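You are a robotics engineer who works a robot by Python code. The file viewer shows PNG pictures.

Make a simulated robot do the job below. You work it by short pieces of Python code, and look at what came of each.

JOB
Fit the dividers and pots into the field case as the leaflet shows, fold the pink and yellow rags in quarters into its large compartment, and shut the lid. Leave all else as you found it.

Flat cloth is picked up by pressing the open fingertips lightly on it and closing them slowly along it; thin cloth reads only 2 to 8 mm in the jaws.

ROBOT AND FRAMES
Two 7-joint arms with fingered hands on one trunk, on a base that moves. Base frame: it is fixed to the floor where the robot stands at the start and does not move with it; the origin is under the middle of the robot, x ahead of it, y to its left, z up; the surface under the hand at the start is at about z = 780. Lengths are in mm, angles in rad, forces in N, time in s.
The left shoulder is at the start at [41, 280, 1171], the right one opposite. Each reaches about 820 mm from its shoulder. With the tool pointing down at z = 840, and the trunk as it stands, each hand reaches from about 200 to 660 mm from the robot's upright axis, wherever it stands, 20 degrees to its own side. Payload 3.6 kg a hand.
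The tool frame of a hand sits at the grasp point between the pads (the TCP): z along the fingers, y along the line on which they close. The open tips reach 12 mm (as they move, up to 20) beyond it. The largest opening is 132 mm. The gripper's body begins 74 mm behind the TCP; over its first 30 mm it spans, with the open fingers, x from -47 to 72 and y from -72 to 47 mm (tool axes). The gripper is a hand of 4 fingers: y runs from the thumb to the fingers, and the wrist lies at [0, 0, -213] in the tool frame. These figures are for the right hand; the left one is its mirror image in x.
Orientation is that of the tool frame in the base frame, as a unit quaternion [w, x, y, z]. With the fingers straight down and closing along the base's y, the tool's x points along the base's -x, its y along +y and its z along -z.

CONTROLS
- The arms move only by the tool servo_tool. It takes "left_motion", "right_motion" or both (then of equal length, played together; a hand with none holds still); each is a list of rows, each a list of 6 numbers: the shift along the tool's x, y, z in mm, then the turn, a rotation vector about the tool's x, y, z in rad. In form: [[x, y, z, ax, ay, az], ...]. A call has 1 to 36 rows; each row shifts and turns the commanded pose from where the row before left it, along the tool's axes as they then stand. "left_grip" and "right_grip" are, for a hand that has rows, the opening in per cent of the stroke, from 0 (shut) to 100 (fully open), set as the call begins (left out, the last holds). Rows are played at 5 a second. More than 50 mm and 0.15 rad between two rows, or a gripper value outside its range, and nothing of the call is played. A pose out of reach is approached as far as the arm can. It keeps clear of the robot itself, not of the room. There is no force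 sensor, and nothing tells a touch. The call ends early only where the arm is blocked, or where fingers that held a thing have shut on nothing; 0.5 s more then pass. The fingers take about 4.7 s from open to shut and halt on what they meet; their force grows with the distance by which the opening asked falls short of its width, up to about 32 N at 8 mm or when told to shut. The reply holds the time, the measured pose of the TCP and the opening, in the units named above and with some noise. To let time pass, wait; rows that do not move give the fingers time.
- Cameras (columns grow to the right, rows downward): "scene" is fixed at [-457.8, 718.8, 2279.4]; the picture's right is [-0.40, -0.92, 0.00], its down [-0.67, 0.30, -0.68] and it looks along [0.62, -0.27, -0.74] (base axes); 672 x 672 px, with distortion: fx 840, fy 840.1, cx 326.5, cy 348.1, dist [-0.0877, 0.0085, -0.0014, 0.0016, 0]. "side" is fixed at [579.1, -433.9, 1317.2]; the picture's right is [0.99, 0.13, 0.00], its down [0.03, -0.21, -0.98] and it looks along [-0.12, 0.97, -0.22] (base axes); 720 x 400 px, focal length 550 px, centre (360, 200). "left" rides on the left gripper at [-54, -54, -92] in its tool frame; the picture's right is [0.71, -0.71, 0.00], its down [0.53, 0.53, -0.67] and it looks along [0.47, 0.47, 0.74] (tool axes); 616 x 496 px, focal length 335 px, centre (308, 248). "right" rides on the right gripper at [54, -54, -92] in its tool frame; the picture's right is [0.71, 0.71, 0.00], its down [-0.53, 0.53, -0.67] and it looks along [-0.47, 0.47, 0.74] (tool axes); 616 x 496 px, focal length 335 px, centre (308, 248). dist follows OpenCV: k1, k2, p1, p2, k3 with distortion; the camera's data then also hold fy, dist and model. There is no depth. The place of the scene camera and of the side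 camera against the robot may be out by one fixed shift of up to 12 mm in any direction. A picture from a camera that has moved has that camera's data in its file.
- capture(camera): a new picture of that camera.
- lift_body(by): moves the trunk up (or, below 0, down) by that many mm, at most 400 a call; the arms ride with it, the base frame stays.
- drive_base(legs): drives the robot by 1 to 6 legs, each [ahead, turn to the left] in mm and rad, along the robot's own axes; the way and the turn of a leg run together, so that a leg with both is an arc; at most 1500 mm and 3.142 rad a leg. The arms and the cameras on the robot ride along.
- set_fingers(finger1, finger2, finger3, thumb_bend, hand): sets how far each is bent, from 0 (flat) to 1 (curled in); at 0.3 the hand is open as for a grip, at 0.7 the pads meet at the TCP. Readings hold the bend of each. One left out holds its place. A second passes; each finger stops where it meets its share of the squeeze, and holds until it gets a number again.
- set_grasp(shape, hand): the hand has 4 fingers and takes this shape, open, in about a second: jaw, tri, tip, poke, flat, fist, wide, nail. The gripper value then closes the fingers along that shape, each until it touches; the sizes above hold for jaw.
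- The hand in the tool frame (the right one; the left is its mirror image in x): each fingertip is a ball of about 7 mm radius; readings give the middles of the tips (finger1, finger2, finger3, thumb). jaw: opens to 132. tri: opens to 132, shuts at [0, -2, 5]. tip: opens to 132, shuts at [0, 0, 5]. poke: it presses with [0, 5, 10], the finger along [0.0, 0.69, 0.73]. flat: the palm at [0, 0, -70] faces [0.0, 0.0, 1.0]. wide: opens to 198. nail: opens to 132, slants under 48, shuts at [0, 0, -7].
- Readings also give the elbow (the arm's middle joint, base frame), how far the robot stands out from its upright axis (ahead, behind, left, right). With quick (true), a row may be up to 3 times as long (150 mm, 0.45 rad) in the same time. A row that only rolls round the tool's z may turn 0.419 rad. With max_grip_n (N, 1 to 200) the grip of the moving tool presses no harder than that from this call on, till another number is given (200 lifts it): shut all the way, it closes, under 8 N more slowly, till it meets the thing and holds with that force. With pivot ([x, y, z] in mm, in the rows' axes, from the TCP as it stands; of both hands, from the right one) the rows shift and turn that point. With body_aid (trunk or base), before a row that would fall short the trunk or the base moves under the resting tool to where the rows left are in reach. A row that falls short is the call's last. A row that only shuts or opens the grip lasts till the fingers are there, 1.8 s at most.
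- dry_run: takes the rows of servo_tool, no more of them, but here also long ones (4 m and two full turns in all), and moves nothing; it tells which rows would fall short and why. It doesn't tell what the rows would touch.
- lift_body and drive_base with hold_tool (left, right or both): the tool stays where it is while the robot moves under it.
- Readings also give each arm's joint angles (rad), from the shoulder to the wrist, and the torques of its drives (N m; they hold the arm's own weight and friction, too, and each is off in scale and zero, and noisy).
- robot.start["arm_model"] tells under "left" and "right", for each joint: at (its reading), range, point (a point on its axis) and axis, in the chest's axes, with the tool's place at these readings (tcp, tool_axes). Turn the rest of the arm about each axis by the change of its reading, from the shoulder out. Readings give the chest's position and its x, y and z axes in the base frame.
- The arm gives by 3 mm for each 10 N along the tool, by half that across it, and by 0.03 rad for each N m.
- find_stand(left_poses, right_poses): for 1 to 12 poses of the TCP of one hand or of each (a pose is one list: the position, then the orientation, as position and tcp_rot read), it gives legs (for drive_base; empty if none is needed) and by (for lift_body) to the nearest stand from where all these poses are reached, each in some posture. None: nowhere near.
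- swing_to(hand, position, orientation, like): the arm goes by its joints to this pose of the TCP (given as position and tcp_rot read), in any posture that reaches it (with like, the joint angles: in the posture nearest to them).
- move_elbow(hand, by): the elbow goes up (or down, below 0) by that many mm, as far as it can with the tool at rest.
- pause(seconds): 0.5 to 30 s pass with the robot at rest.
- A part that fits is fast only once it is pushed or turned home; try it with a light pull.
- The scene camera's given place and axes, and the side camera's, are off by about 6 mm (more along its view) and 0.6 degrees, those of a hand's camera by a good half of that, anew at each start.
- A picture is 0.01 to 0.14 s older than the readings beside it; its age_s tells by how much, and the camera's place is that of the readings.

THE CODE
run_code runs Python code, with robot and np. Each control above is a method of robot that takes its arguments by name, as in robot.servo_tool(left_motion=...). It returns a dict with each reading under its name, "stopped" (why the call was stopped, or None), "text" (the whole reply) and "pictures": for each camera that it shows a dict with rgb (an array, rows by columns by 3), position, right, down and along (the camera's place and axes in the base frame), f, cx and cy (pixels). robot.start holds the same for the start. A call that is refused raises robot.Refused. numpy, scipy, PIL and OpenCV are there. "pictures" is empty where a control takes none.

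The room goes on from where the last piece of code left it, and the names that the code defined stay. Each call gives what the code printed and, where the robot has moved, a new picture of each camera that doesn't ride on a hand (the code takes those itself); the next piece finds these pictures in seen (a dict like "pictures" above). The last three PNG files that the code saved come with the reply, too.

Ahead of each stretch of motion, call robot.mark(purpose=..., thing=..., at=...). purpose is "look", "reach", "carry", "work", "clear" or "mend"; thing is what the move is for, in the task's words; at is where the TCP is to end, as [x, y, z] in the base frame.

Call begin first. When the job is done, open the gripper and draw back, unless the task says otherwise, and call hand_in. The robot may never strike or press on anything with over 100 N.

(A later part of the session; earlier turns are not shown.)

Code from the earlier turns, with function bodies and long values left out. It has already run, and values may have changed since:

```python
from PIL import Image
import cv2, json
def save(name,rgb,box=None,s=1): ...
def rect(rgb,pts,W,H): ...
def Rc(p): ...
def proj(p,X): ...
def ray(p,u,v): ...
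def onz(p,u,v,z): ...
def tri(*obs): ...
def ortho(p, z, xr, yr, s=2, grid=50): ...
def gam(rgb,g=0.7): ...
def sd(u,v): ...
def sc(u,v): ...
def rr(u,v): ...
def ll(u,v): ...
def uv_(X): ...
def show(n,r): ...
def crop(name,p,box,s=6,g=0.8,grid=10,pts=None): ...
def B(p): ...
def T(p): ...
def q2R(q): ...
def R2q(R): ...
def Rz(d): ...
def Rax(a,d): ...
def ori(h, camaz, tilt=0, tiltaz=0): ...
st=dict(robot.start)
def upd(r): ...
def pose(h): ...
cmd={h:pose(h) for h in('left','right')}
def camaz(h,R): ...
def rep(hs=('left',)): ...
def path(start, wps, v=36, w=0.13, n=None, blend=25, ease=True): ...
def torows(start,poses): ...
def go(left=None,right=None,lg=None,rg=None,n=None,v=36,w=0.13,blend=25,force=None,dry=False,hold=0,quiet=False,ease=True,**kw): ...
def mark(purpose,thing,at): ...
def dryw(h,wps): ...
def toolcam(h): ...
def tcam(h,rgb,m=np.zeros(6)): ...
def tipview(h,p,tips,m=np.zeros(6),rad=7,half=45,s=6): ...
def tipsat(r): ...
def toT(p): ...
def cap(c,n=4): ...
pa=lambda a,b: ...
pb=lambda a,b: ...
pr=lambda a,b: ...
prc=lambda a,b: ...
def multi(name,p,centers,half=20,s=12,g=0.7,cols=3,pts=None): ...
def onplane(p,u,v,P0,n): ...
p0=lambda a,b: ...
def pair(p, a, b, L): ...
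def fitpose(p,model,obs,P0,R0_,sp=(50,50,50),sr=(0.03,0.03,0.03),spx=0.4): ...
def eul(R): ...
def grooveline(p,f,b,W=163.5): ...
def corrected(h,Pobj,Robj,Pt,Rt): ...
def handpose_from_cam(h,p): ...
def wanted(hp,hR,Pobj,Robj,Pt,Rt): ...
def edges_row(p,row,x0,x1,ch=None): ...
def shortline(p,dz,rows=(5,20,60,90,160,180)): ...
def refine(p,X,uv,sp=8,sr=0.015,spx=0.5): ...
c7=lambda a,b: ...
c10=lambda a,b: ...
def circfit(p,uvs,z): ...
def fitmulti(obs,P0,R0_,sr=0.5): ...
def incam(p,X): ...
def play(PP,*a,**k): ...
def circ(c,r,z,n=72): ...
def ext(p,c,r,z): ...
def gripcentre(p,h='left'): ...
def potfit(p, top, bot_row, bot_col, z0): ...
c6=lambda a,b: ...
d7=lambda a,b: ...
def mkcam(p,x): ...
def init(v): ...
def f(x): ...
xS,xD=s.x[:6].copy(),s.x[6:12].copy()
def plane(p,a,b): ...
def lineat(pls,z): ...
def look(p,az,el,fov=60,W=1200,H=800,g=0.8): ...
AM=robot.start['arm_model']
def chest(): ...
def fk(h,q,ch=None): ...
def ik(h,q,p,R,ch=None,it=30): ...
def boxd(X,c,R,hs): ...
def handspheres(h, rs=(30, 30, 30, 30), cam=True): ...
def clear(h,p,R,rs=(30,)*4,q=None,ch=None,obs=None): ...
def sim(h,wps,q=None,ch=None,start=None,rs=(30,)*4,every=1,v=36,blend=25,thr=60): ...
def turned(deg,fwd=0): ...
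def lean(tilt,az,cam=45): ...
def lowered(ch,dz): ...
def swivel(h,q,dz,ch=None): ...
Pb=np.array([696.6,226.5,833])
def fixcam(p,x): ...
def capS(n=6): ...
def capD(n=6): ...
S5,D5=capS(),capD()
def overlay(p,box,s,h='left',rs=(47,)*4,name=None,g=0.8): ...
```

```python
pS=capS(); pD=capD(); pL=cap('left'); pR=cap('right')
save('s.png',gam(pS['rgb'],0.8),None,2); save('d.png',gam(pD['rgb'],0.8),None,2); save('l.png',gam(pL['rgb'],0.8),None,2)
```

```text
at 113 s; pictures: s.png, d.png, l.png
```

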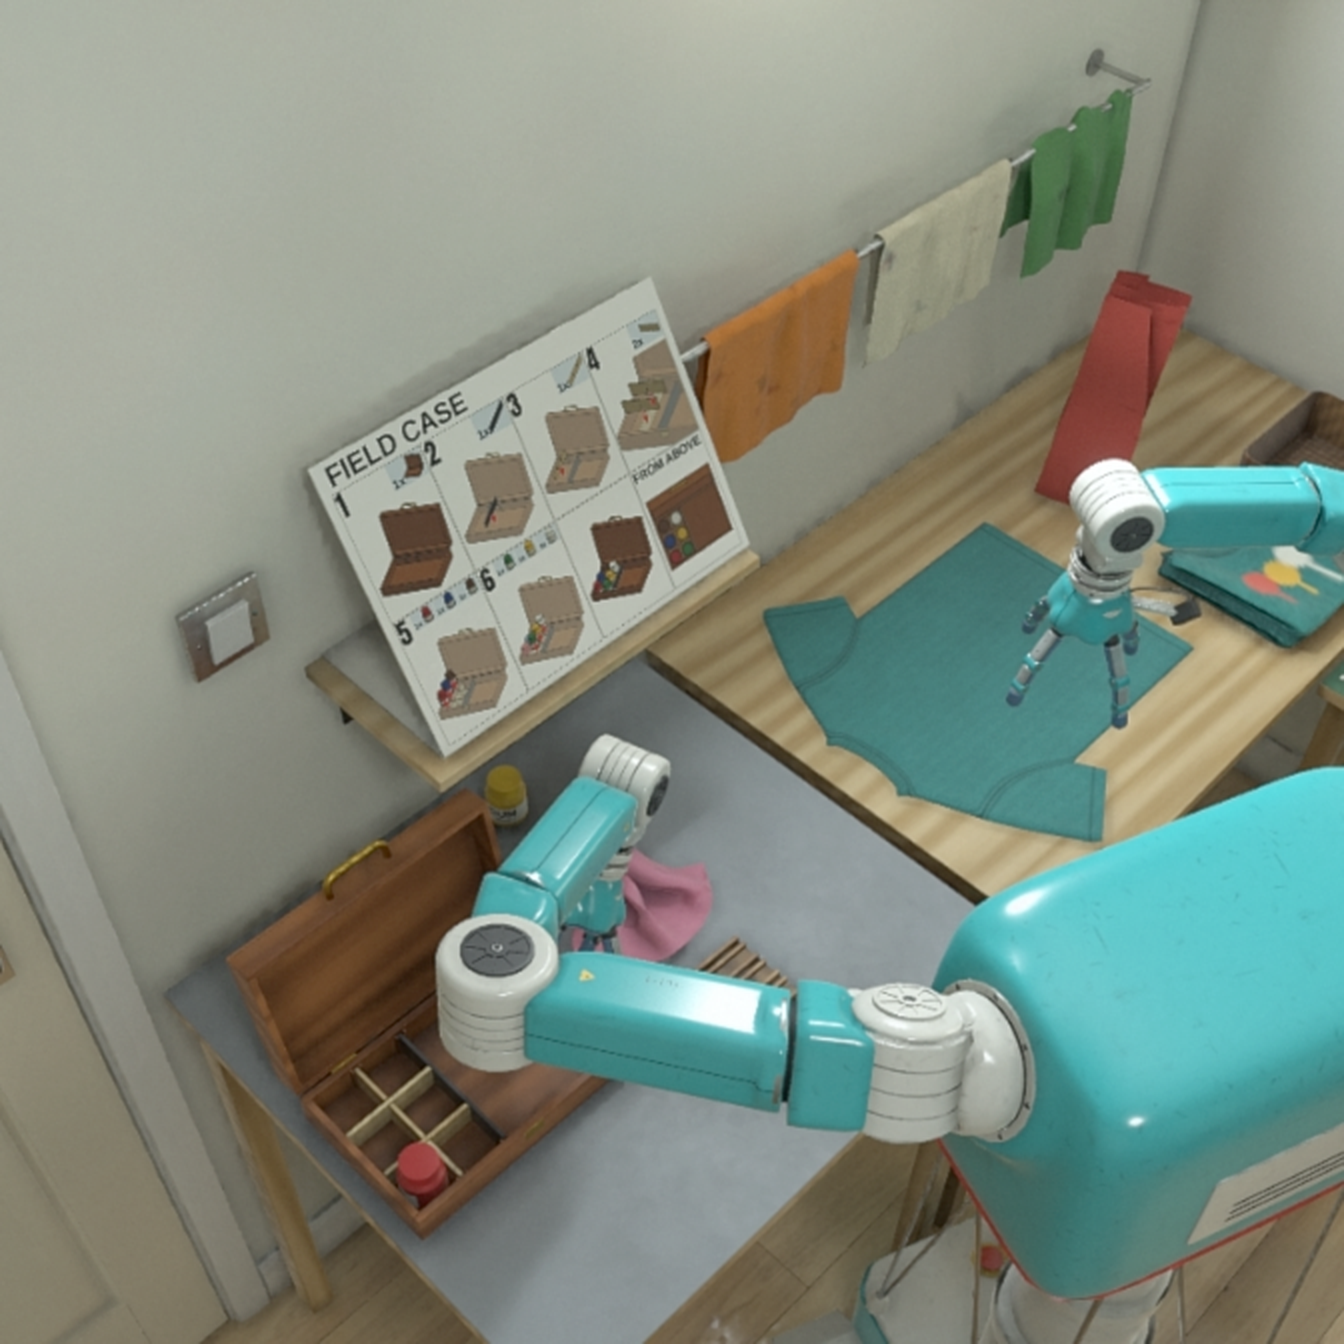

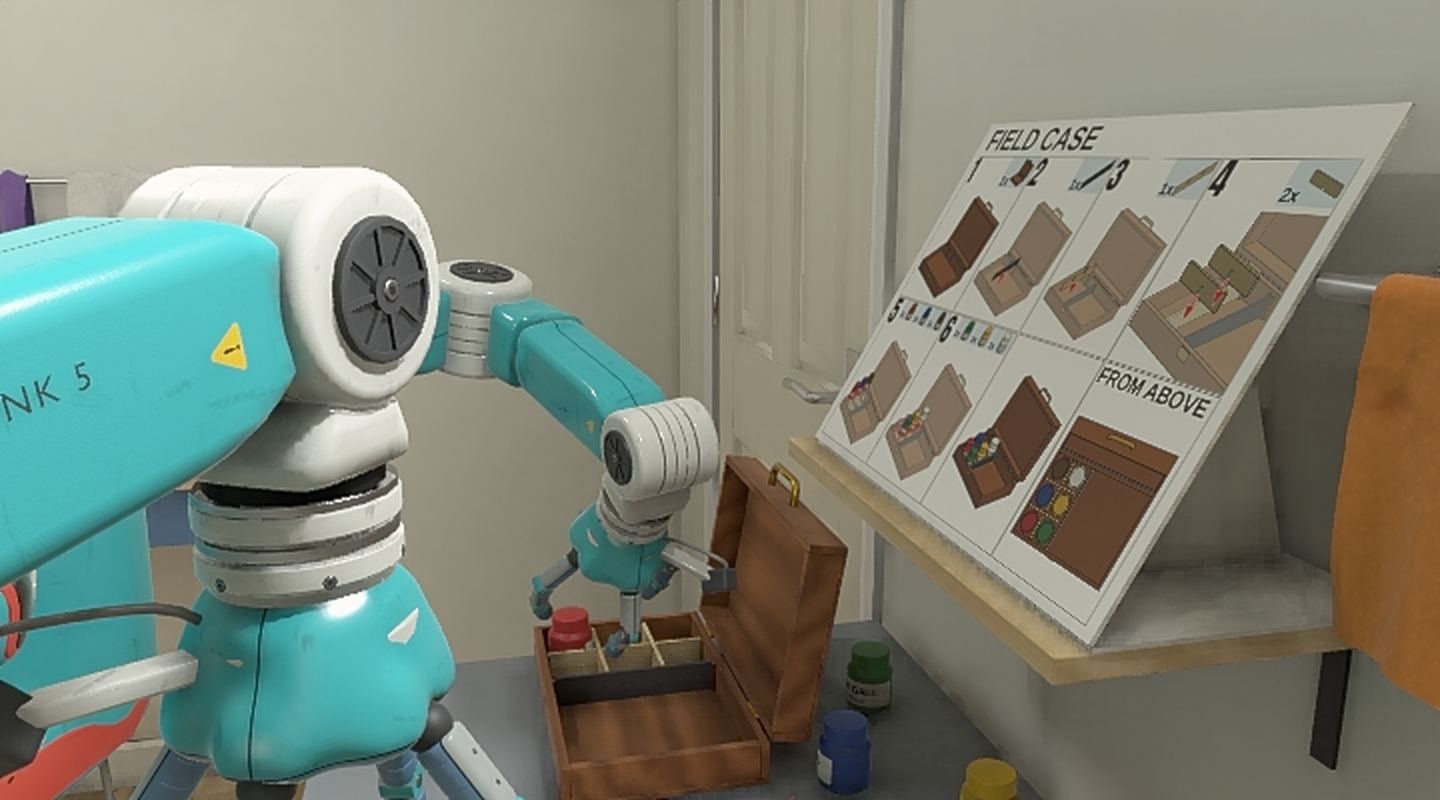

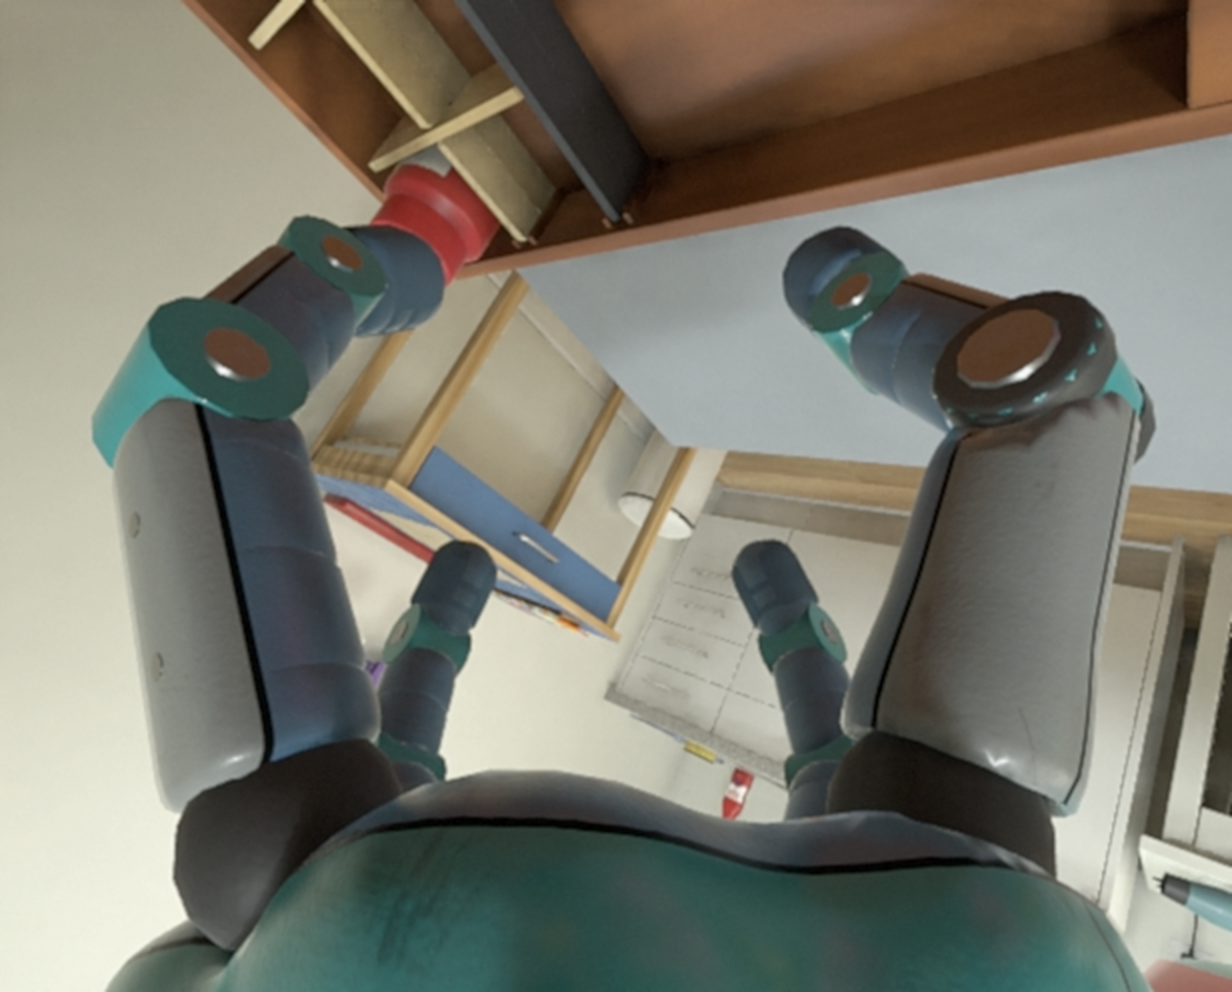

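```python
save('r.png',gam(pR['rgb'],0.8),None,2)
crop('a.png',pS,(330,10,590,250),5,0.9,grid=0) if False else save('a.png',gam(pS['rgb'],0.9),(330,10,590,250),5)
save('b.png',gam(pS['rgb'],0.9),(230,360,430,520),6)
```

```text
at 113 s; pictures: r.png, a.png, b.png
```

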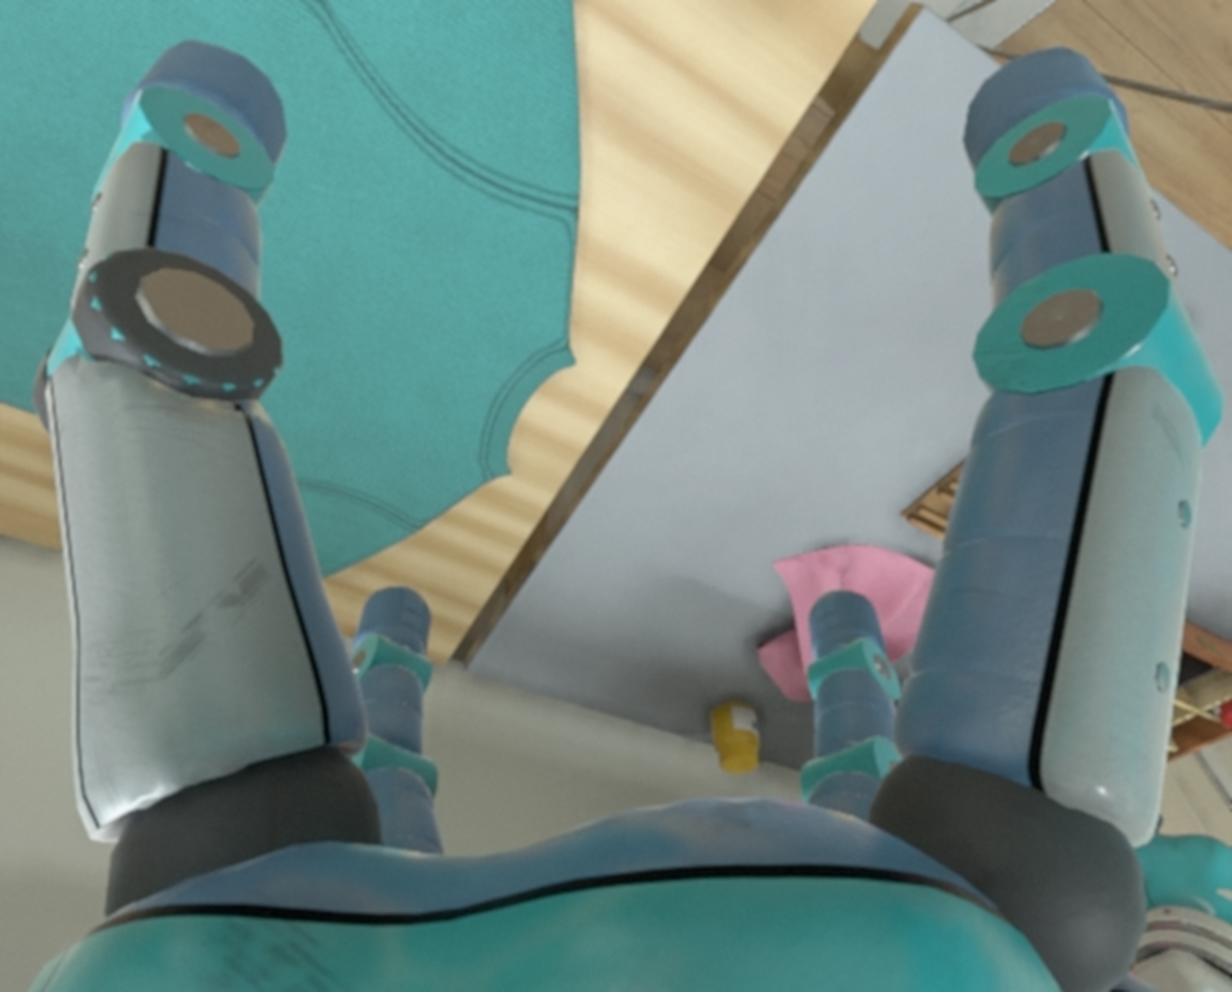

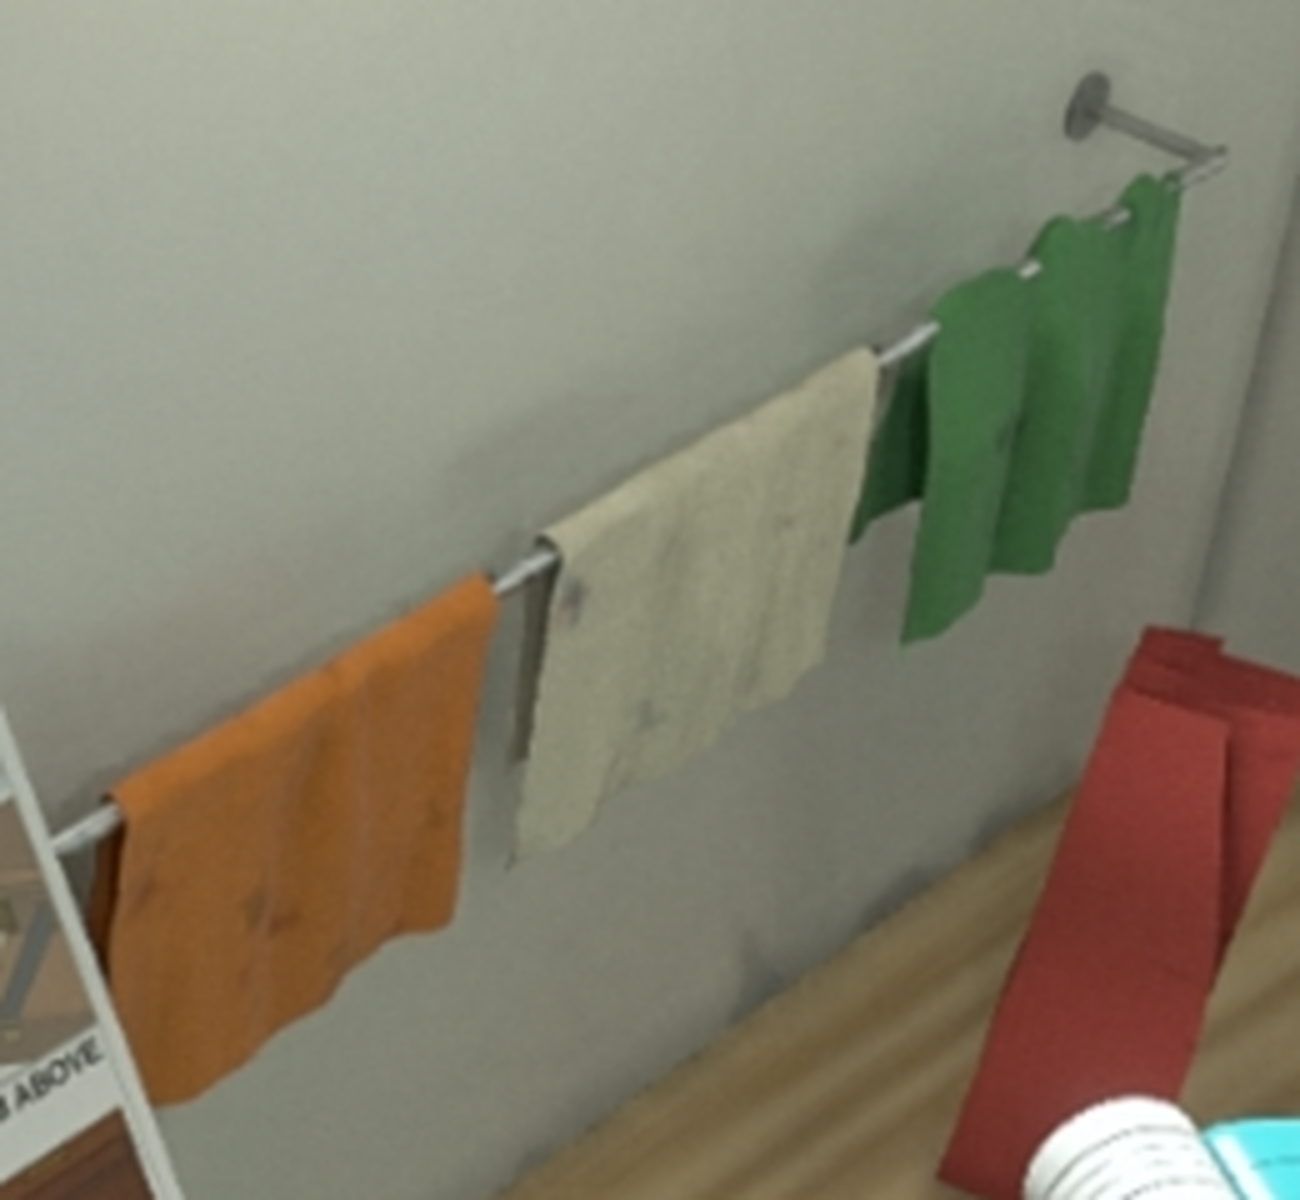

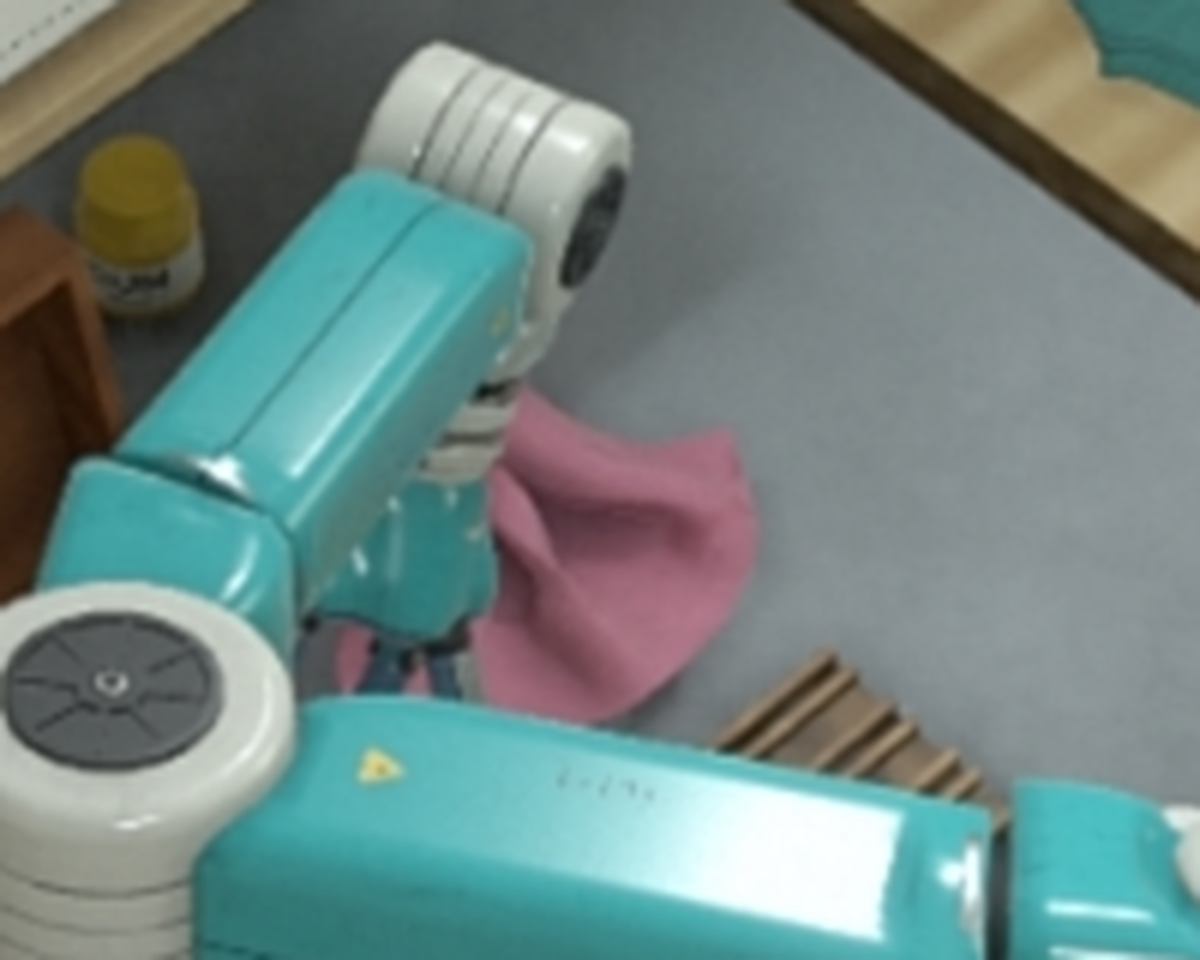

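```python
q0=np.array(st['left_joint angles'])
print('right elbow',T(st['right_elbow']).round(), 'stands out',st['stands out'], st['robot x, y, heading'], st['trunk travel left (down, up)'])
print(np.array(AM['left']['range']).round(2).tolist())
for deg in (-5,-10,-15,-20,-25):
    ch,f=turned(deg); P=f(cmd['left'])
    print(deg,P[0].round(),{k:x for k,x in clear('left',P[0],P[1],(47,)*4,q0,ch).items() if x[0]<100})
for deg in (-15,-20,-25):
    ch,f=turned(deg); P=f(cmd['left'])
    for dz in (-100,-130):
        q=swivel('left',q0,dz,ch)
        print('----',deg,dz,'elbow',fk('left',q,ch)[2][3].round(),q.round(2))
        sim('left',[((680,110,890),lean(50,55)),((712,165,855),lean(45,92)),((697.6,223,832),lean(45,105))],q,ch,P,rs=(32,30,32,54),every=2,thr=25)
```

```text
right elbow [ 166. -495. 1235.] stands out [490.0, 250.0, 600.0, 470.0] [2.0, -2.5, -0.003] [-440.0, 236.0]
[[-1.15, 2.97], [-0.4, 2.57], [-2.57, 2.57], [0.03, 2.51], [-2.86, 2.86], [-2.01, 2.01], [-3.0, 3.0]]
-5 [515. 256. 940.] {'lid': (75, 'hand6'), 'shelf': (77, 'hand40'), 'case': (79, 'hand27'), 'leaflet': (89, 'hand40')}
-10 [535. 210. 940.] {'lid': (62, 'hand3'), 'shelf': (68, 'hand40'), 'case': (94, 'hand27'), 'leaflet': (80, 'hand40')}
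-15 [552. 163. 940.] {'lid': (76, 'hand0'), 'shelf': (64, 'hand40'), 'leaflet': (76, 'hand40')}
-20 [564. 114. 940.] {'shelf': (64, 'hand40'), 'leaflet': (76, 'hand40')}
-25 [572.  65. 940.] {'shelf': (66, 'hand36'), 'leaflet': (80, 'hand40')}
---- -15 -100 elbow [ 492.  309. 1174.] [ 1.1  1.3 -1.3  1.9 -1.7  2.  -0.1]
0 [564. 158. 935.] elb [ 495.  298. 1169.] q [1.15, 1.25, -1.29, 1.85, -1.76, 2.01, -0.18] e0.000 {}
2 [615. 137. 915.] elb [ 504.  265. 1156.] q [1.19, 1.13, -1.38, 1.71, -1.98, 1.96, -0.44] e0.000 {}
4 [666. 116. 896.] elb [ 507.  237. 1146.] q [1.22, 1.04, -1.48, 1.56, -2.18, 1.85, -0.68] e0.000 {}
6 [689. 125. 880.] elb [ 507.  221. 1134.] q [1.2, 0.98, -1.48, 1.36, -2.16, 1.81, -0.71] e0.000 {'shelf': (11, 'hand40')}
8 [702. 147. 866.] elb [ 505.  205. 1119.] q [1.17, 0.91, -1.43, 1.08, -2.07, 1.81, -0.7] e0.000 {'shelf': (-1, 'fore53'), 'leaflet': (20, 'hand40')}
10 [709. 176. 851.] elb [ 501.  186. 1102.] q [1.15, 0.83, -1.4, 0.75, -2.01, 1.8, -0.72] e0.000 {'shelf': (-8, 'fore54'), 'table': (23, 'hand27'), 'leaflet': (15, 'fore54')}
12 [698. 223. 832.] elb [ 498.  202. 1090.] q [1.08, 0.86, -1.37, 0.65, -1.96, 1.79, -0.67] e0.000 {'lid': (6, 'hand15'), 'shelf': (3, 'fore55'), 'table': (4, 'hand27')}
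---- -15 -130 elbow [ 492.  309. 1174.] [ 1.1  1.3 -1.3  1.9 -1.7  2.  -0.1]
0 [564. 158. 935.] elb [ 495.  298. 1169.] q [1.15, 1.25, -1.29, 1.85, -1.76, 2.01, -0.18] e0.000 {}
2 [615. 137. 915.] elb [ 504.  265. 1156.] q [1.19, 1.13, -1.38, 1.71, -1.98, 1.96, -0.44] e0.000 {}
4 [666. 116. 896.] elb [ 507.  237. 1146.] q [1.22, 1.04, -1.48, 1.56, -2.18, 1.85, -0.68] e0.000 {}
6 [689. 125. 880.] elb [ 507.  221. 1134.] q [1.2, 0.98, -1.48, 1.36, -2.16, 1.81, -0.71] e0.000 {'shelf': (11, 'hand40')}
8 [702. 147. 866.] elb [ 505.  205. 1119.] q [1.17, 0.91, -1.43, 1.08, -2.07, 1.81, -0.7] e0.000 {'shelf': (-1, 'fore53'), 'leaflet': (20, 'hand40')}
10 [709. 176. 851.] elb [ 501.  186. 1102.] q [1.15, 0.83, -1.4, 0.75, -2.01, 1.8, -0.72] e0.000 {'shelf': (-8, 'fore54'), 'table': (23, 'hand27'), 'leaflet': (15, 'fore54')}
12 [698. 223. 832.] elb [ 498.  202. 1090.] q [1.08, 0.86, -1.37, 0.65, -1.96, 1.79, -0.67] e0.000 {'lid': (6, 'hand15'), 'shelf': (3, 'fore55'), 'table': (4, 'hand27')}
---- -20 -100 elbow [ 517.  265. 1174.] [ 1.1  1.3 -1.3  1.9 -1.7  2.  -0.1]
0 [577. 114. 935.] elb [ 519.  259. 1170.] q [1.14, 1.26, -1.28, 1.86, -1.76, 2.0, -0.19] e0.000 {}
2 [626. 112. 913.] elb [ 522.  243. 1160.] q [1.15, 1.2, -1.38, 1.75, -1.99, 1.95, -0.44] e0.000 {}
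4 [674. 111. 892.] elb [ 523.  233. 1151.] q [1.16, 1.16, -1.48, 1.66, -2.2, 1.83, -0.66] e0.000 {}
6 [691. 129. 878.] elb [ 523.  223. 1139.] q [1.13, 1.12, -1.45, 1.45, -2.12, 1.82, -0.64] e0.000 {'shelf': (7, 'hand40')}
8 [703. 149. 865.] elb [ 522.  212. 1126.] q [1.1, 1.07, -1.41, 1.21, -2.03, 1.82, -0.62] e0.000 {'shelf': (-6, 'fore53'), 'leaflet': (17, 'fore53')}
10 [708. 178. 850.] elb [ 520.  205. 1112.] q [1.07, 1.02, -1.37, 0.96, -1.95, 1.81, -0.62] e0.000 {'shelf': (-13, 'fore54'), 'table': (22, 'hand27'), 'leaflet': (9, 'fore54')}
12 [698. 223. 832.] elb [ 517.  223. 1102.] q [1.0, 1.05, -1.35, 0.88, -1.89, 1.79, -0.57] e0.000 {'lid': (6, 'hand15'), 'shelf': (-6, 'fore55'), 'table': (4, 'hand27'), 'leaflet': (17, 'fore55')}
---- -20 -130 elbow [ 517.  265. 1174.] [ 1.1  1.3 -1.3  1.9 -1.7  2.  -0.1]
0 [577. 114. 935.] elb [ 519.  259. 1170.] q [1.14, 1.26, -1.28, 1.86, -1.76, 2.0, -0.19] e0.000 {}
2 [626. 112. 913.] elb [ 522.  243. 1160.] q [1.15, 1.2, -1.38, 1.75, -1.99, 1.95, -0.44] e0.000 {}
4 [674. 111. 892.] elb [ 523.  233. 1151.] q [1.16, 1.16, -1.48, 1.66, -2.2, 1.83, -0.66] e0.000 {}
6 [691. 129. 878.] elb [ 523.  223. 1139.] q [1.13, 1.12, -1.45, 1.45, -2.12, 1.82, -0.64] e0.000 {'shelf': (7, 'hand40')}
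8 [703. 149. 865.] elb [ 522.  212. 1126.] q [1.1, 1.07, -1.41, 1.21, -2.03, 1.82, -0.62] e0.000 {'shelf': (-6, 'fore53'), 'leaflet': (17, 'fore53')}
10 [708. 178. 850.] elb [ 520.  205. 1112.] q [1.07, 1.02, -1.37, 0.96, -1.95, 1.81, -0.62] e0.000 {'shelf': (-13, 'fore54'), 'table': (22, 'hand27'), 'leaflet': (9, 'fore54')}
12 [698. 223. 832.] elb [ 517.  223. 1102.] q [1.0, 1.05, -1.35, 0.88, -1.89, 1.79, -0.57] e0.000 {'lid': (6, 'hand15'), 'shelf': (-6, 'fore55'), 'table': (4, 'hand27'), 'leaflet': (17, 'fore55')}
---- -25 -100 elbow [ 539.  219. 1174.] [ 1.1  1.3 -1.3  1.9 -1.7  2.  -0.1]
0 [586.  71. 934.] elb [ 539.  219. 1171.] q [1.14, 1.28, -1.29, 1.87, -1.77, 2.0, -0.19] e0.000 {}
2 [641.  94. 908.] elb [ 538.  224. 1164.] q [1.11, 1.29, -1.39, 1.8, -2.03, 1.91, -0.47] e0.000 {}
4 [684. 116. 886.] elb [ 537.  227. 1156.] q [1.08, 1.28, -1.46, 1.69, -2.16, 1.81, -0.61] e0.000 {}
6 [696. 137. 873.] elb [ 537.  220. 1145.] q [1.05, 1.25, -1.42, 1.47, -2.04, 1.8, -0.57] e0.000 {'shelf': (1, 'hand40'), 'leaflet': (23, 'hand40')}
8 [708. 158. 859.] elb [ 537.  210. 1132.] q [1.02, 1.2, -1.38, 1.22, -1.94, 1.79, -0.56] e0.000 {'shelf': (-19, 'fore54'), 'leaflet': (4, 'fore54')}
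10 [701. 207. 838.] elb [ 533.  225. 1120.] q [0.94, 1.21, -1.35, 1.07, -1.84, 1.77, -0.5] e0.000 {'lid': (14, 'hand15'), 'shelf': (-17, 'fore55'), 'table': (10, 'hand27'), 'leaflet': (6, 'fore55')}
11 [698. 223. 832.] elb [ 531.  231. 1117.] q [0.91, 1.22, -1.35, 1.04, -1.81, 1.76, -0.49] e0.000 {'lid': (6, 'hand15'), 'shelf': (-15, 'fore55'), 'table': (4, 'hand27'), 'leaflet': (8, 'fore55')}
---- -25 -130 elbow [ 539.  219. 1174.] [ 1.1  1.3 -1.3  1.9 -1.7  2.  -0.1]
0 [586.  71. 934.] elb [ 539.  219. 1171.] q [1.14, 1.28, -1.29, 1.87, -1.77, 2.0, -0.19] e0.000 {}
2 [641.  94. 908.] elb [ 538.  224. 1164.] q [1.11, 1.29, -1.39, 1.8, -2.03, 1.91, -0.47] e0.000 {}
4 [684. 116. 886.] elb [ 537.  227. 1156.] q [1.08, 1.28, -1.46, 1.69, -2.16, 1.81, -0.61] e0.000 {}
6 [696. 137. 873.] elb [ 537.  220. 1145.] q [1.05, 1.25, -1.42, 1.47, -2.04, 1.8, -0.57] e0.000 {'shelf': (1, 'hand40'), 'leaflet': (23, 'hand40')}
8 [708. 158. 859.] elb [ 537.  210. 1132.] q [1.02, 1.2, -1.38, 1.22, -1.94, 1.79, -0.56] e0.000 {'shelf': (-19, 'fore54'), 'leaflet': (4, 'fore54')}
10 [701. 207. 838.] elb [ 533.  225. 1120.] q [0.94, 1.21, -1.35, 1.07, -1.84, 1.77, -0.5] e0.000 {'lid': (14, 'hand15'), 'shelf': (-17, 'fore55'), 'table': (10, 'hand27'), 'leaflet': (6, 'fore55')}
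11 [698. 223. 832.] elb [ 531.  231. 1117.] q [0.91, 1.22, -1.35, 1.04, -1.81, 1.76, -0.49] e0.000 {'lid': (6, 'hand15'), 'shelf': (-15, 'fore55'), 'table': (4, 'hand27'), 'leaflet': (8, 'fore55')}
at 113 s; pictures: none, as the robot has not moved
```

```python
pp,R=pose('left'); print(st['left_bend'],st['left_gripper_width'])
ft=st['left_fingertips']; print(ft)
try:
    print([( (T(x)-pp)@R).round(1) for x in (ft.values() if isinstance(ft,dict) else ft)])
except Exception as e: print(e)
Gp=(np.array([698.3,220.5,834.]),lean(45,105))
for deg in (-12,-15,-18,-22,-26):
    ch,f=turned(deg); P=f(cmd['left'])
    q=q0.copy()
    for p_,R_ in path(P,[((680,110,890),lean(50,55)),((712,165,855),lean(45,92)),Gp]): q,e=ik('left',q,p_,R_,ch)
    for dz in (0,-30,-60,-90,-120):
        q2=swivel('left',q,dz,ch)
        print(deg,dz,fk('left',q2,ch)[2][3].round(),np.round(q2,2).tolist(),{k:x for k,x in clear('left',*Gp,(32,30,32,54),q2,ch).items() if x[0]<40})
```

```text
[0.45, 0.45, 0.46, 0.45] 81.5
[[-47.5, 0.4, 5.4], [0.2, 47.2, 6.3], [46.9, 0.3, 5.4], [0.1, -46.4, 4.7]]
[array([ 592.4, -680.4,  652.5]), array([ 526.5, -671.5,  658.6]), array([ 515.3, -723.5,  619.2]), array([ 580.4, -732.6,  612.6])]
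-12 0 [ 482.  169. 1082.] [1.15, 0.68, -1.39, 0.39, -1.99, 1.76, -0.8] {'lid': (7, 'hand15'), 'shelf': (8, 'fore54'), 'table': (6, 'hand27'), 'case': (37, 'hand18'), 'leaflet': (28, 'fore54')}
-12 -30 [ 473.  166. 1059.] [1.03, 0.59, -0.52, 0.38, -2.85, 1.87, -0.93] {'lid': (7, 'hand15'), 'shelf': (16, 'fore54'), 'table': (6, 'hand27'), 'case': (37, 'hand18'), 'leaflet': (37, 'fore54')}
-12 -60 [ 473.  166. 1059.] [1.03, 0.59, -0.52, 0.38, -2.85, 1.87, -0.93] {'lid': (7, 'hand15'), 'shelf': (16, 'fore54'), 'table': (6, 'hand27'), 'case': (37, 'hand18'), 'leaflet': (37, 'fore54')}
-12 -90 [ 473.  166. 1059.] [1.03, 0.59, -0.52, 0.38, -2.85, 1.87, -0.93] {'lid': (7, 'hand15'), 'shelf': (16, 'fore54'), 'table': (6, 'hand27'), 'case': (37, 'hand18'), 'leaflet': (37, 'fore54')}
-12 -120 [ 473.  166. 1059.] [1.03, 0.59, -0.52, 0.38, -2.85, 1.87, -0.93] {'lid': (7, 'hand15'), 'shelf': (16, 'fore54'), 'table': (6, 'hand27'), 'case': (37, 'hand18'), 'leaflet': (37, 'fore54')}
-15 0 [ 498.  200. 1091.] [1.09, 0.85, -1.37, 0.65, -1.96, 1.8, -0.68] {'lid': (7, 'hand15'), 'shelf': (2, 'fore55'), 'table': (6, 'hand27'), 'case': (37, 'hand18'), 'leaflet': (24, 'fore54')}
-15 -30 [ 489.  202. 1061.] [0.96, 0.79, -0.87, 0.64, -2.4, 1.92, -0.77] {'lid': (7, 'hand15'), 'shelf': (14, 'fore54'), 'table': (6, 'hand27'), 'case': (37, 'hand18'), 'leaflet': (34, 'fore54')}
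-15 -60 [ 478.  193. 1037.] [0.88, 0.69, -0.44, 0.64, -2.85, 1.99, -0.9] {'lid': (7, 'hand15'), 'shelf': (23, 'fore54'), 'table': (6, 'hand27'), 'case': (37, 'hand18')}
-15 -90 [ 478.  193. 1037.] [0.88, 0.69, -0.44, 0.64, -2.85, 1.99, -0.9] {'lid': (7, 'hand15'), 'shelf': (23, 'fore54'), 'table': (6, 'hand27'), 'case': (37, 'hand18')}
-15 -120 [ 478.  193. 1037.] [0.88, 0.69, -0.44, 0.64, -2.85, 1.99, -0.9] {'lid': (7, 'hand15'), 'shelf': (23, 'fore54'), 'table': (6, 'hand27'), 'case': (37, 'hand18')}
-18 0 [ 510.  215. 1098.] [1.04, 0.98, -1.35, 0.8, -1.92, 1.8, -0.61] {'lid': (7, 'hand15'), 'shelf': (-4, 'fore55'), 'table': (6, 'hand27'), 'case': (37, 'hand18'), 'leaflet': (19, 'fore55')}
-18 -30 [ 501.  220. 1069.] [0.9, 0.92, -0.96, 0.79, -2.24, 1.92, -0.68] {'lid': (7, 'hand15'), 'shelf': (9, 'fore55'), 'table': (6, 'hand27'), 'case': (37, 'hand18'), 'leaflet': (30, 'fore54')}
-18 -60 [ 491.  216. 1043.] [0.81, 0.84, -0.62, 0.79, -2.56, 2.01, -0.78] {'lid': (7, 'hand15'), 'shelf': (20, 'fore54'), 'table': (6, 'hand27'), 'case': (37, 'hand18'), 'leaflet': (39, 'fore54')}
-18 -90 [ 491.  216. 1043.] [0.81, 0.84, -0.62, 0.79, -2.56, 2.01, -0.78] {'lid': (7, 'hand15'), 'shelf': (20, 'fore54'), 'table': (6, 'hand27'), 'case': (37, 'hand18'), 'leaflet': (39, 'fore54')}
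-18 -120 [ 491.  216. 1043.] [0.81, 0.84, -0.62, 0.79, -2.56, 2.01, -0.78] {'lid': (7, 'hand15'), 'shelf': (20, 'fore54'), 'table': (6, 'hand27'), 'case': (37, 'hand18'), 'leaflet': (39, 'fore54')}
-22 0 [ 523.  226. 1108.] [0.97, 1.12, -1.34, 0.95, -1.86, 1.79, -0.53] {'lid': (7, 'hand15'), 'shelf': (-11, 'fore55'), 'table': (6, 'hand27'), 'case': (37, 'hand18'), 'leaflet': (12, 'fore55')}
-22 -30 [ 514.  234. 1078.] [0.82, 1.07, -0.98, 0.94, -2.12, 1.92, -0.59] {'lid': (7, 'hand15'), 'shelf': (2, 'fore55'), 'table': (6, 'hand27'), 'case': (37, 'hand18'), 'leaflet': (25, 'fore55')}
-22 -60 [ 505.  233. 1053.] [0.72, 1.0, -0.7, 0.94, -2.36, 2.0, -0.67] {'lid': (7, 'hand15'), 'shelf': (14, 'fore55'), 'table': (6, 'hand27'), 'case': (37, 'hand18'), 'leaflet': (35, 'fore54')}
-22 -90 [ 505.  233. 1053.] [0.72, 1.0, -0.7, 0.94, -2.36, 2.0, -0.67] {'lid': (7, 'hand15'), 'shelf': (14, 'fore55'), 'table': (6, 'hand27'), 'case': (37, 'hand18'), 'leaflet': (35, 'fore54')}
-22 -120 [ 505.  233. 1053.] [0.72, 1.0, -0.7, 0.94, -2.36, 2.0, -0.67] {'lid': (7, 'hand15'), 'shelf': (14, 'fore55'), 'table': (6, 'hand27'), 'case': (37, 'hand18'), 'leaflet': (35, 'fore54')}
-26 0 [ 534.  230. 1121.] [0.9, 1.25, -1.35, 1.07, -1.8, 1.76, -0.48] {'lid': (7, 'hand15'), 'shelf': (-18, 'fore55'), 'table': (6, 'hand27'), 'case': (37, 'hand18'), 'leaflet': (5, 'fore55')}
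-26 -30 [ 525.  241. 1091.] [0.73, 1.2, -0.99, 1.06, -2.02, 1.88, -0.53] {'lid': (7, 'hand15'), 'shelf': (-5, 'fore55'), 'table': (6, 'hand27'), 'case': (37, 'hand18'), 'leaflet': (18, 'fore55')}
-26 -60 [ 515.  244. 1061.] [0.6, 1.11, -0.68, 1.05, -2.26, 2.0, -0.6] {'lid': (7, 'hand15'), 'shelf': (9, 'fore55'), 'table': (6, 'hand27'), 'case': (37, 'hand18'), 'leaflet': (32, 'fore54')}
-26 -90 [ 514.  243. 1059.] [0.59, 1.11, -0.66, 1.05, -2.27, 2.0, -0.61] {'lid': (7, 'hand15'), 'shelf': (10, 'fore55'), 'table': (6, 'hand27'), 'case': (37, 'hand18'), 'leaflet': (32, 'fore54')}
-26 -120 [ 514.  243. 1059.] [0.59, 1.11, -0.66, 1.05, -2.27, 2.0, -0.61] {'lid': (7, 'hand15'), 'shelf': (10, 'fore55'), 'table': (6, 'hand27'), 'case': (37, 'hand18'), 'leaflet': (32, 'fore54')}
at 113 s; pictures: none, as the robot has not moved
```

```python
def ride(fn,hands=('left','right')):
    off={h:(pose(h)[1].T@(cmd[h][0]-pose(h)[0]),pose(h)[1].T@cmd[h][1]) for h in hands}
    r=upd(fn())
    for h in hands:
        p,R=pose(h); cmd[h]=(p+R@off[h][0],R@off[h][1])
    print('base',st['robot x, y, heading'],'stopped',r['stopped'],'t',st['time_s'])
    if r['stopped']: print(r['text'])
    return r
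mark('reach','blue pot',(698,220,834))
ride(lambda: robot.drive_base(legs=[[0,-0.28]]))
rep(('left','right'))
sim('left',[((680,110,885),lean(51,57))],rs=(47,)*4,thr=40)
pS=capS(); pL=cap('left'); pR=cap('right')
save('l.png',gam(pL['rgb'],0.8),None,2); save('r.png',gam(pR['rgb'],0.8),None,2)
```

```text
base [3.2, 12.5, -0.276] stopped None t 114.3
left T [559.6 167.6 939.8] az -39.1 z [0.013, 0.615, -0.788] w 81.5 err [-0.5  0.2  0.4] 0.004 j [1.14, 1.29, -1.26, 1.9, -1.7, 2.01, -0.12] elb [ 501.8  314.2 1174.1]
right T [ 259.6 -340.5 1072.5] az -166.0 z [0.005, -0.003, -1.0] w 131.9 err [-0.8  0.9  1.4] 0.008 j [1.58, 0.86, -1.09, 1.88, 1.77, -1.73, -0.28] elb [  30.1 -511.  1235.1]
t 114.3 stopped None
0 [572. 162. 934.] elb [ 505.  303. 1169.] q [1.15, 1.25, -1.29, 1.85, -1.76, 2.01, -0.18] e0.000 {}
1 [596. 150. 923.] elb [ 510.  284. 1161.] q [1.17, 1.18, -1.34, 1.77, -1.87, 2.0, -0.3] e0.000 {}
2 [620. 139. 912.] elb [ 513.  265. 1153.] q [1.19, 1.12, -1.39, 1.7, -1.98, 1.97, -0.42] e0.000 {'shelf': (39, 'hand40')}
3 [644. 127. 901.] elb [ 515.  248. 1147.] q [1.2, 1.06, -1.44, 1.62, -2.08, 1.93, -0.54] e0.000 {'shelf': (36, 'hand40')}
4 [668. 116. 890.] elb [ 516.  232. 1141.] q [1.21, 1.01, -1.49, 1.54, -2.17, 1.87, -0.65] e0.000 {'shelf': (36, 'hand40')}
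5 [680. 110. 885.] elb [ 516.  225. 1138.] q [1.22, 0.98, -1.51, 1.5, -2.21, 1.84, -0.7] e0.000 {'shelf': (37, 'hand40')}
at 114 s; pictures: scene, side, l.png, r.png
```

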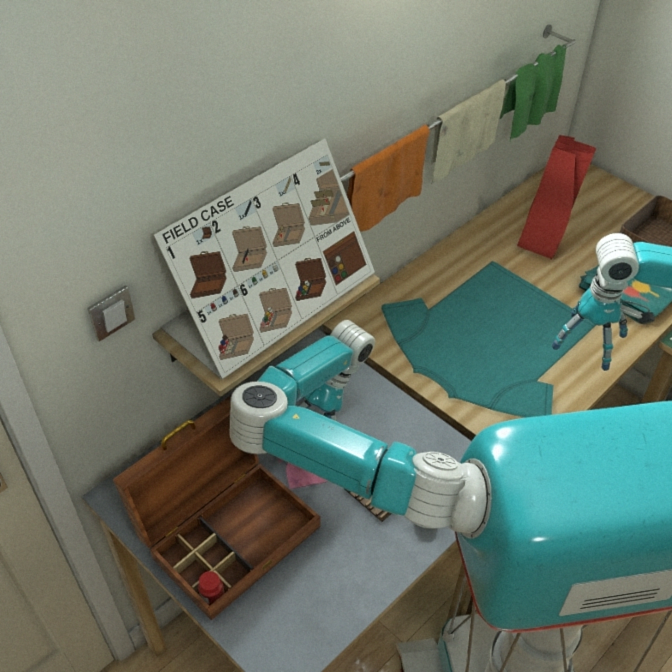

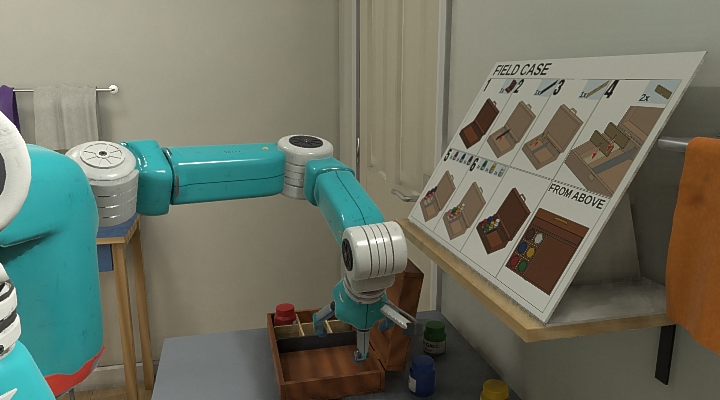

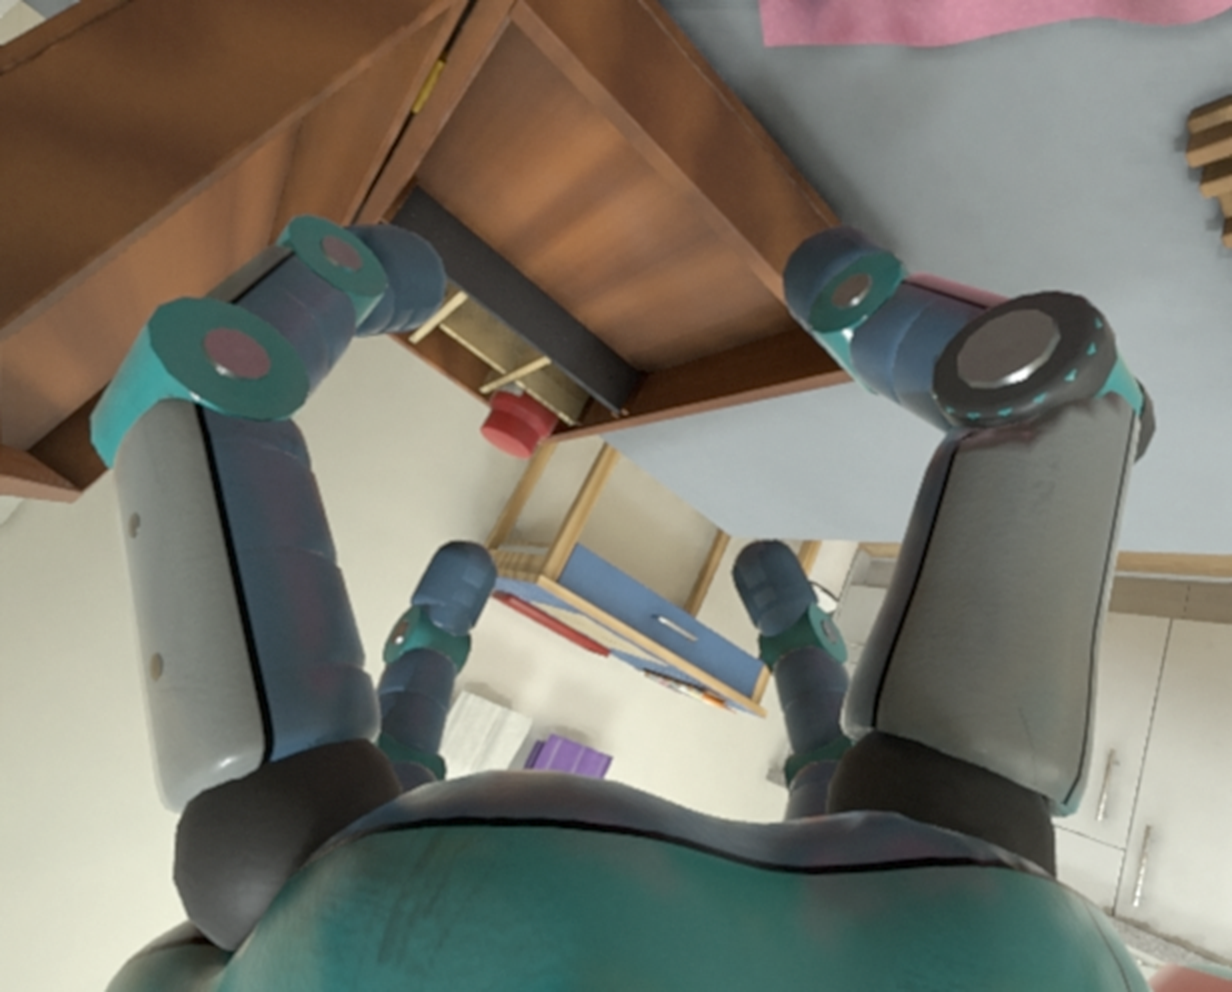

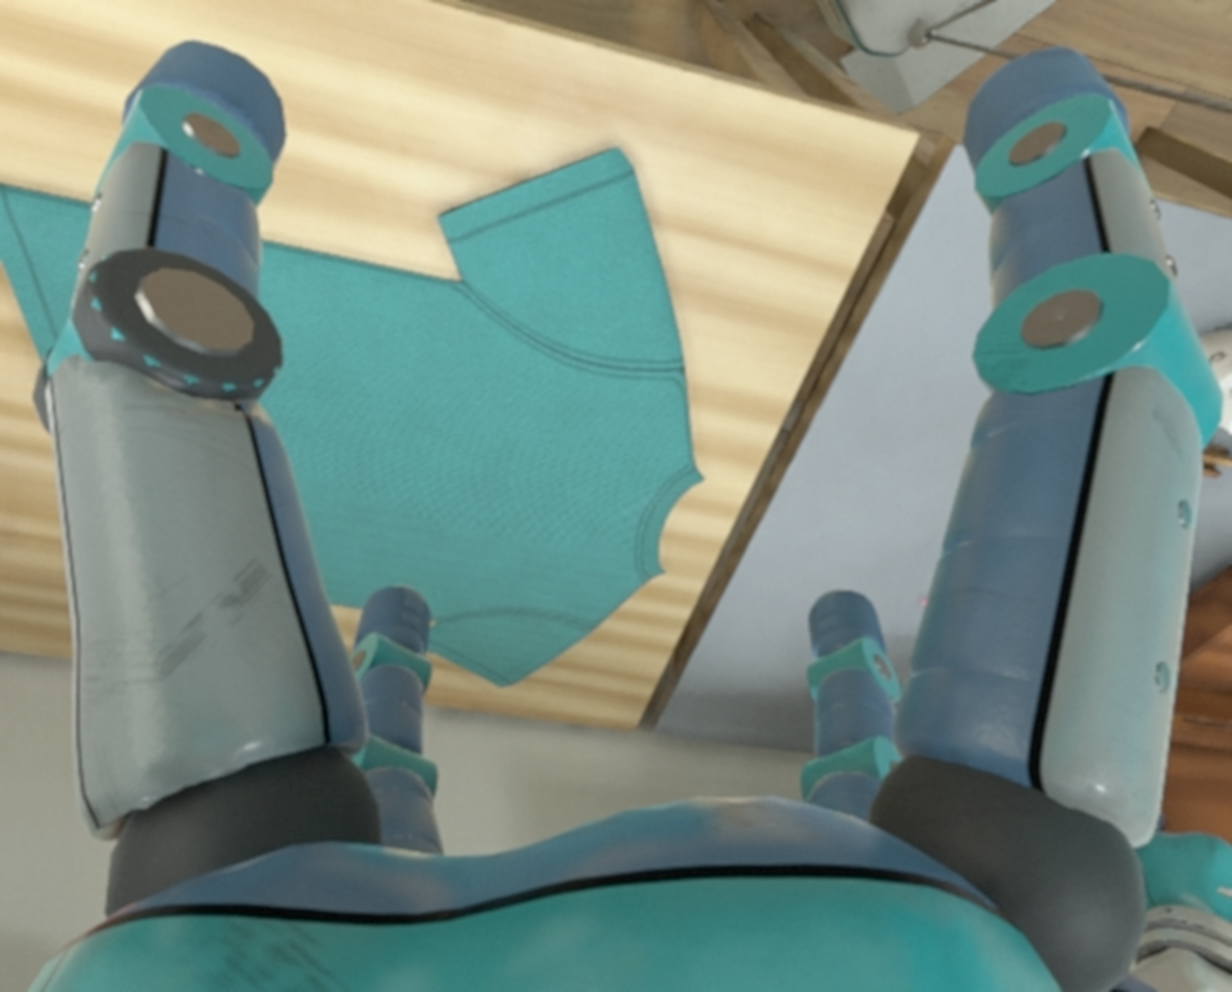

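```python
CC=np.array([[449.4,229.3,821.5],[444,518,821.5],[621.7,521.2,821.5],[627.1,232.4,821.5],[449.4,229.3,779],[627.1,232.4,779],[479,485.8,843]])
uv=proj(pL,CC); print(uv.round(1))
crop('a.png',pL,(200,0,460,250),5,0.7,pts=uv)
pD=capD(); overlay(pD,(200,110,520,400),4,name='b.png')
```

```text
[[435.  188. ]
 [270.7 221.2]
 [161.8 142. ]
 [249.5 -14.3]
 [452.2 146. ]
 [285.9 -60.3]
 [254.1 217.9]]
at 114 s; pictures: a.png, b.png
```

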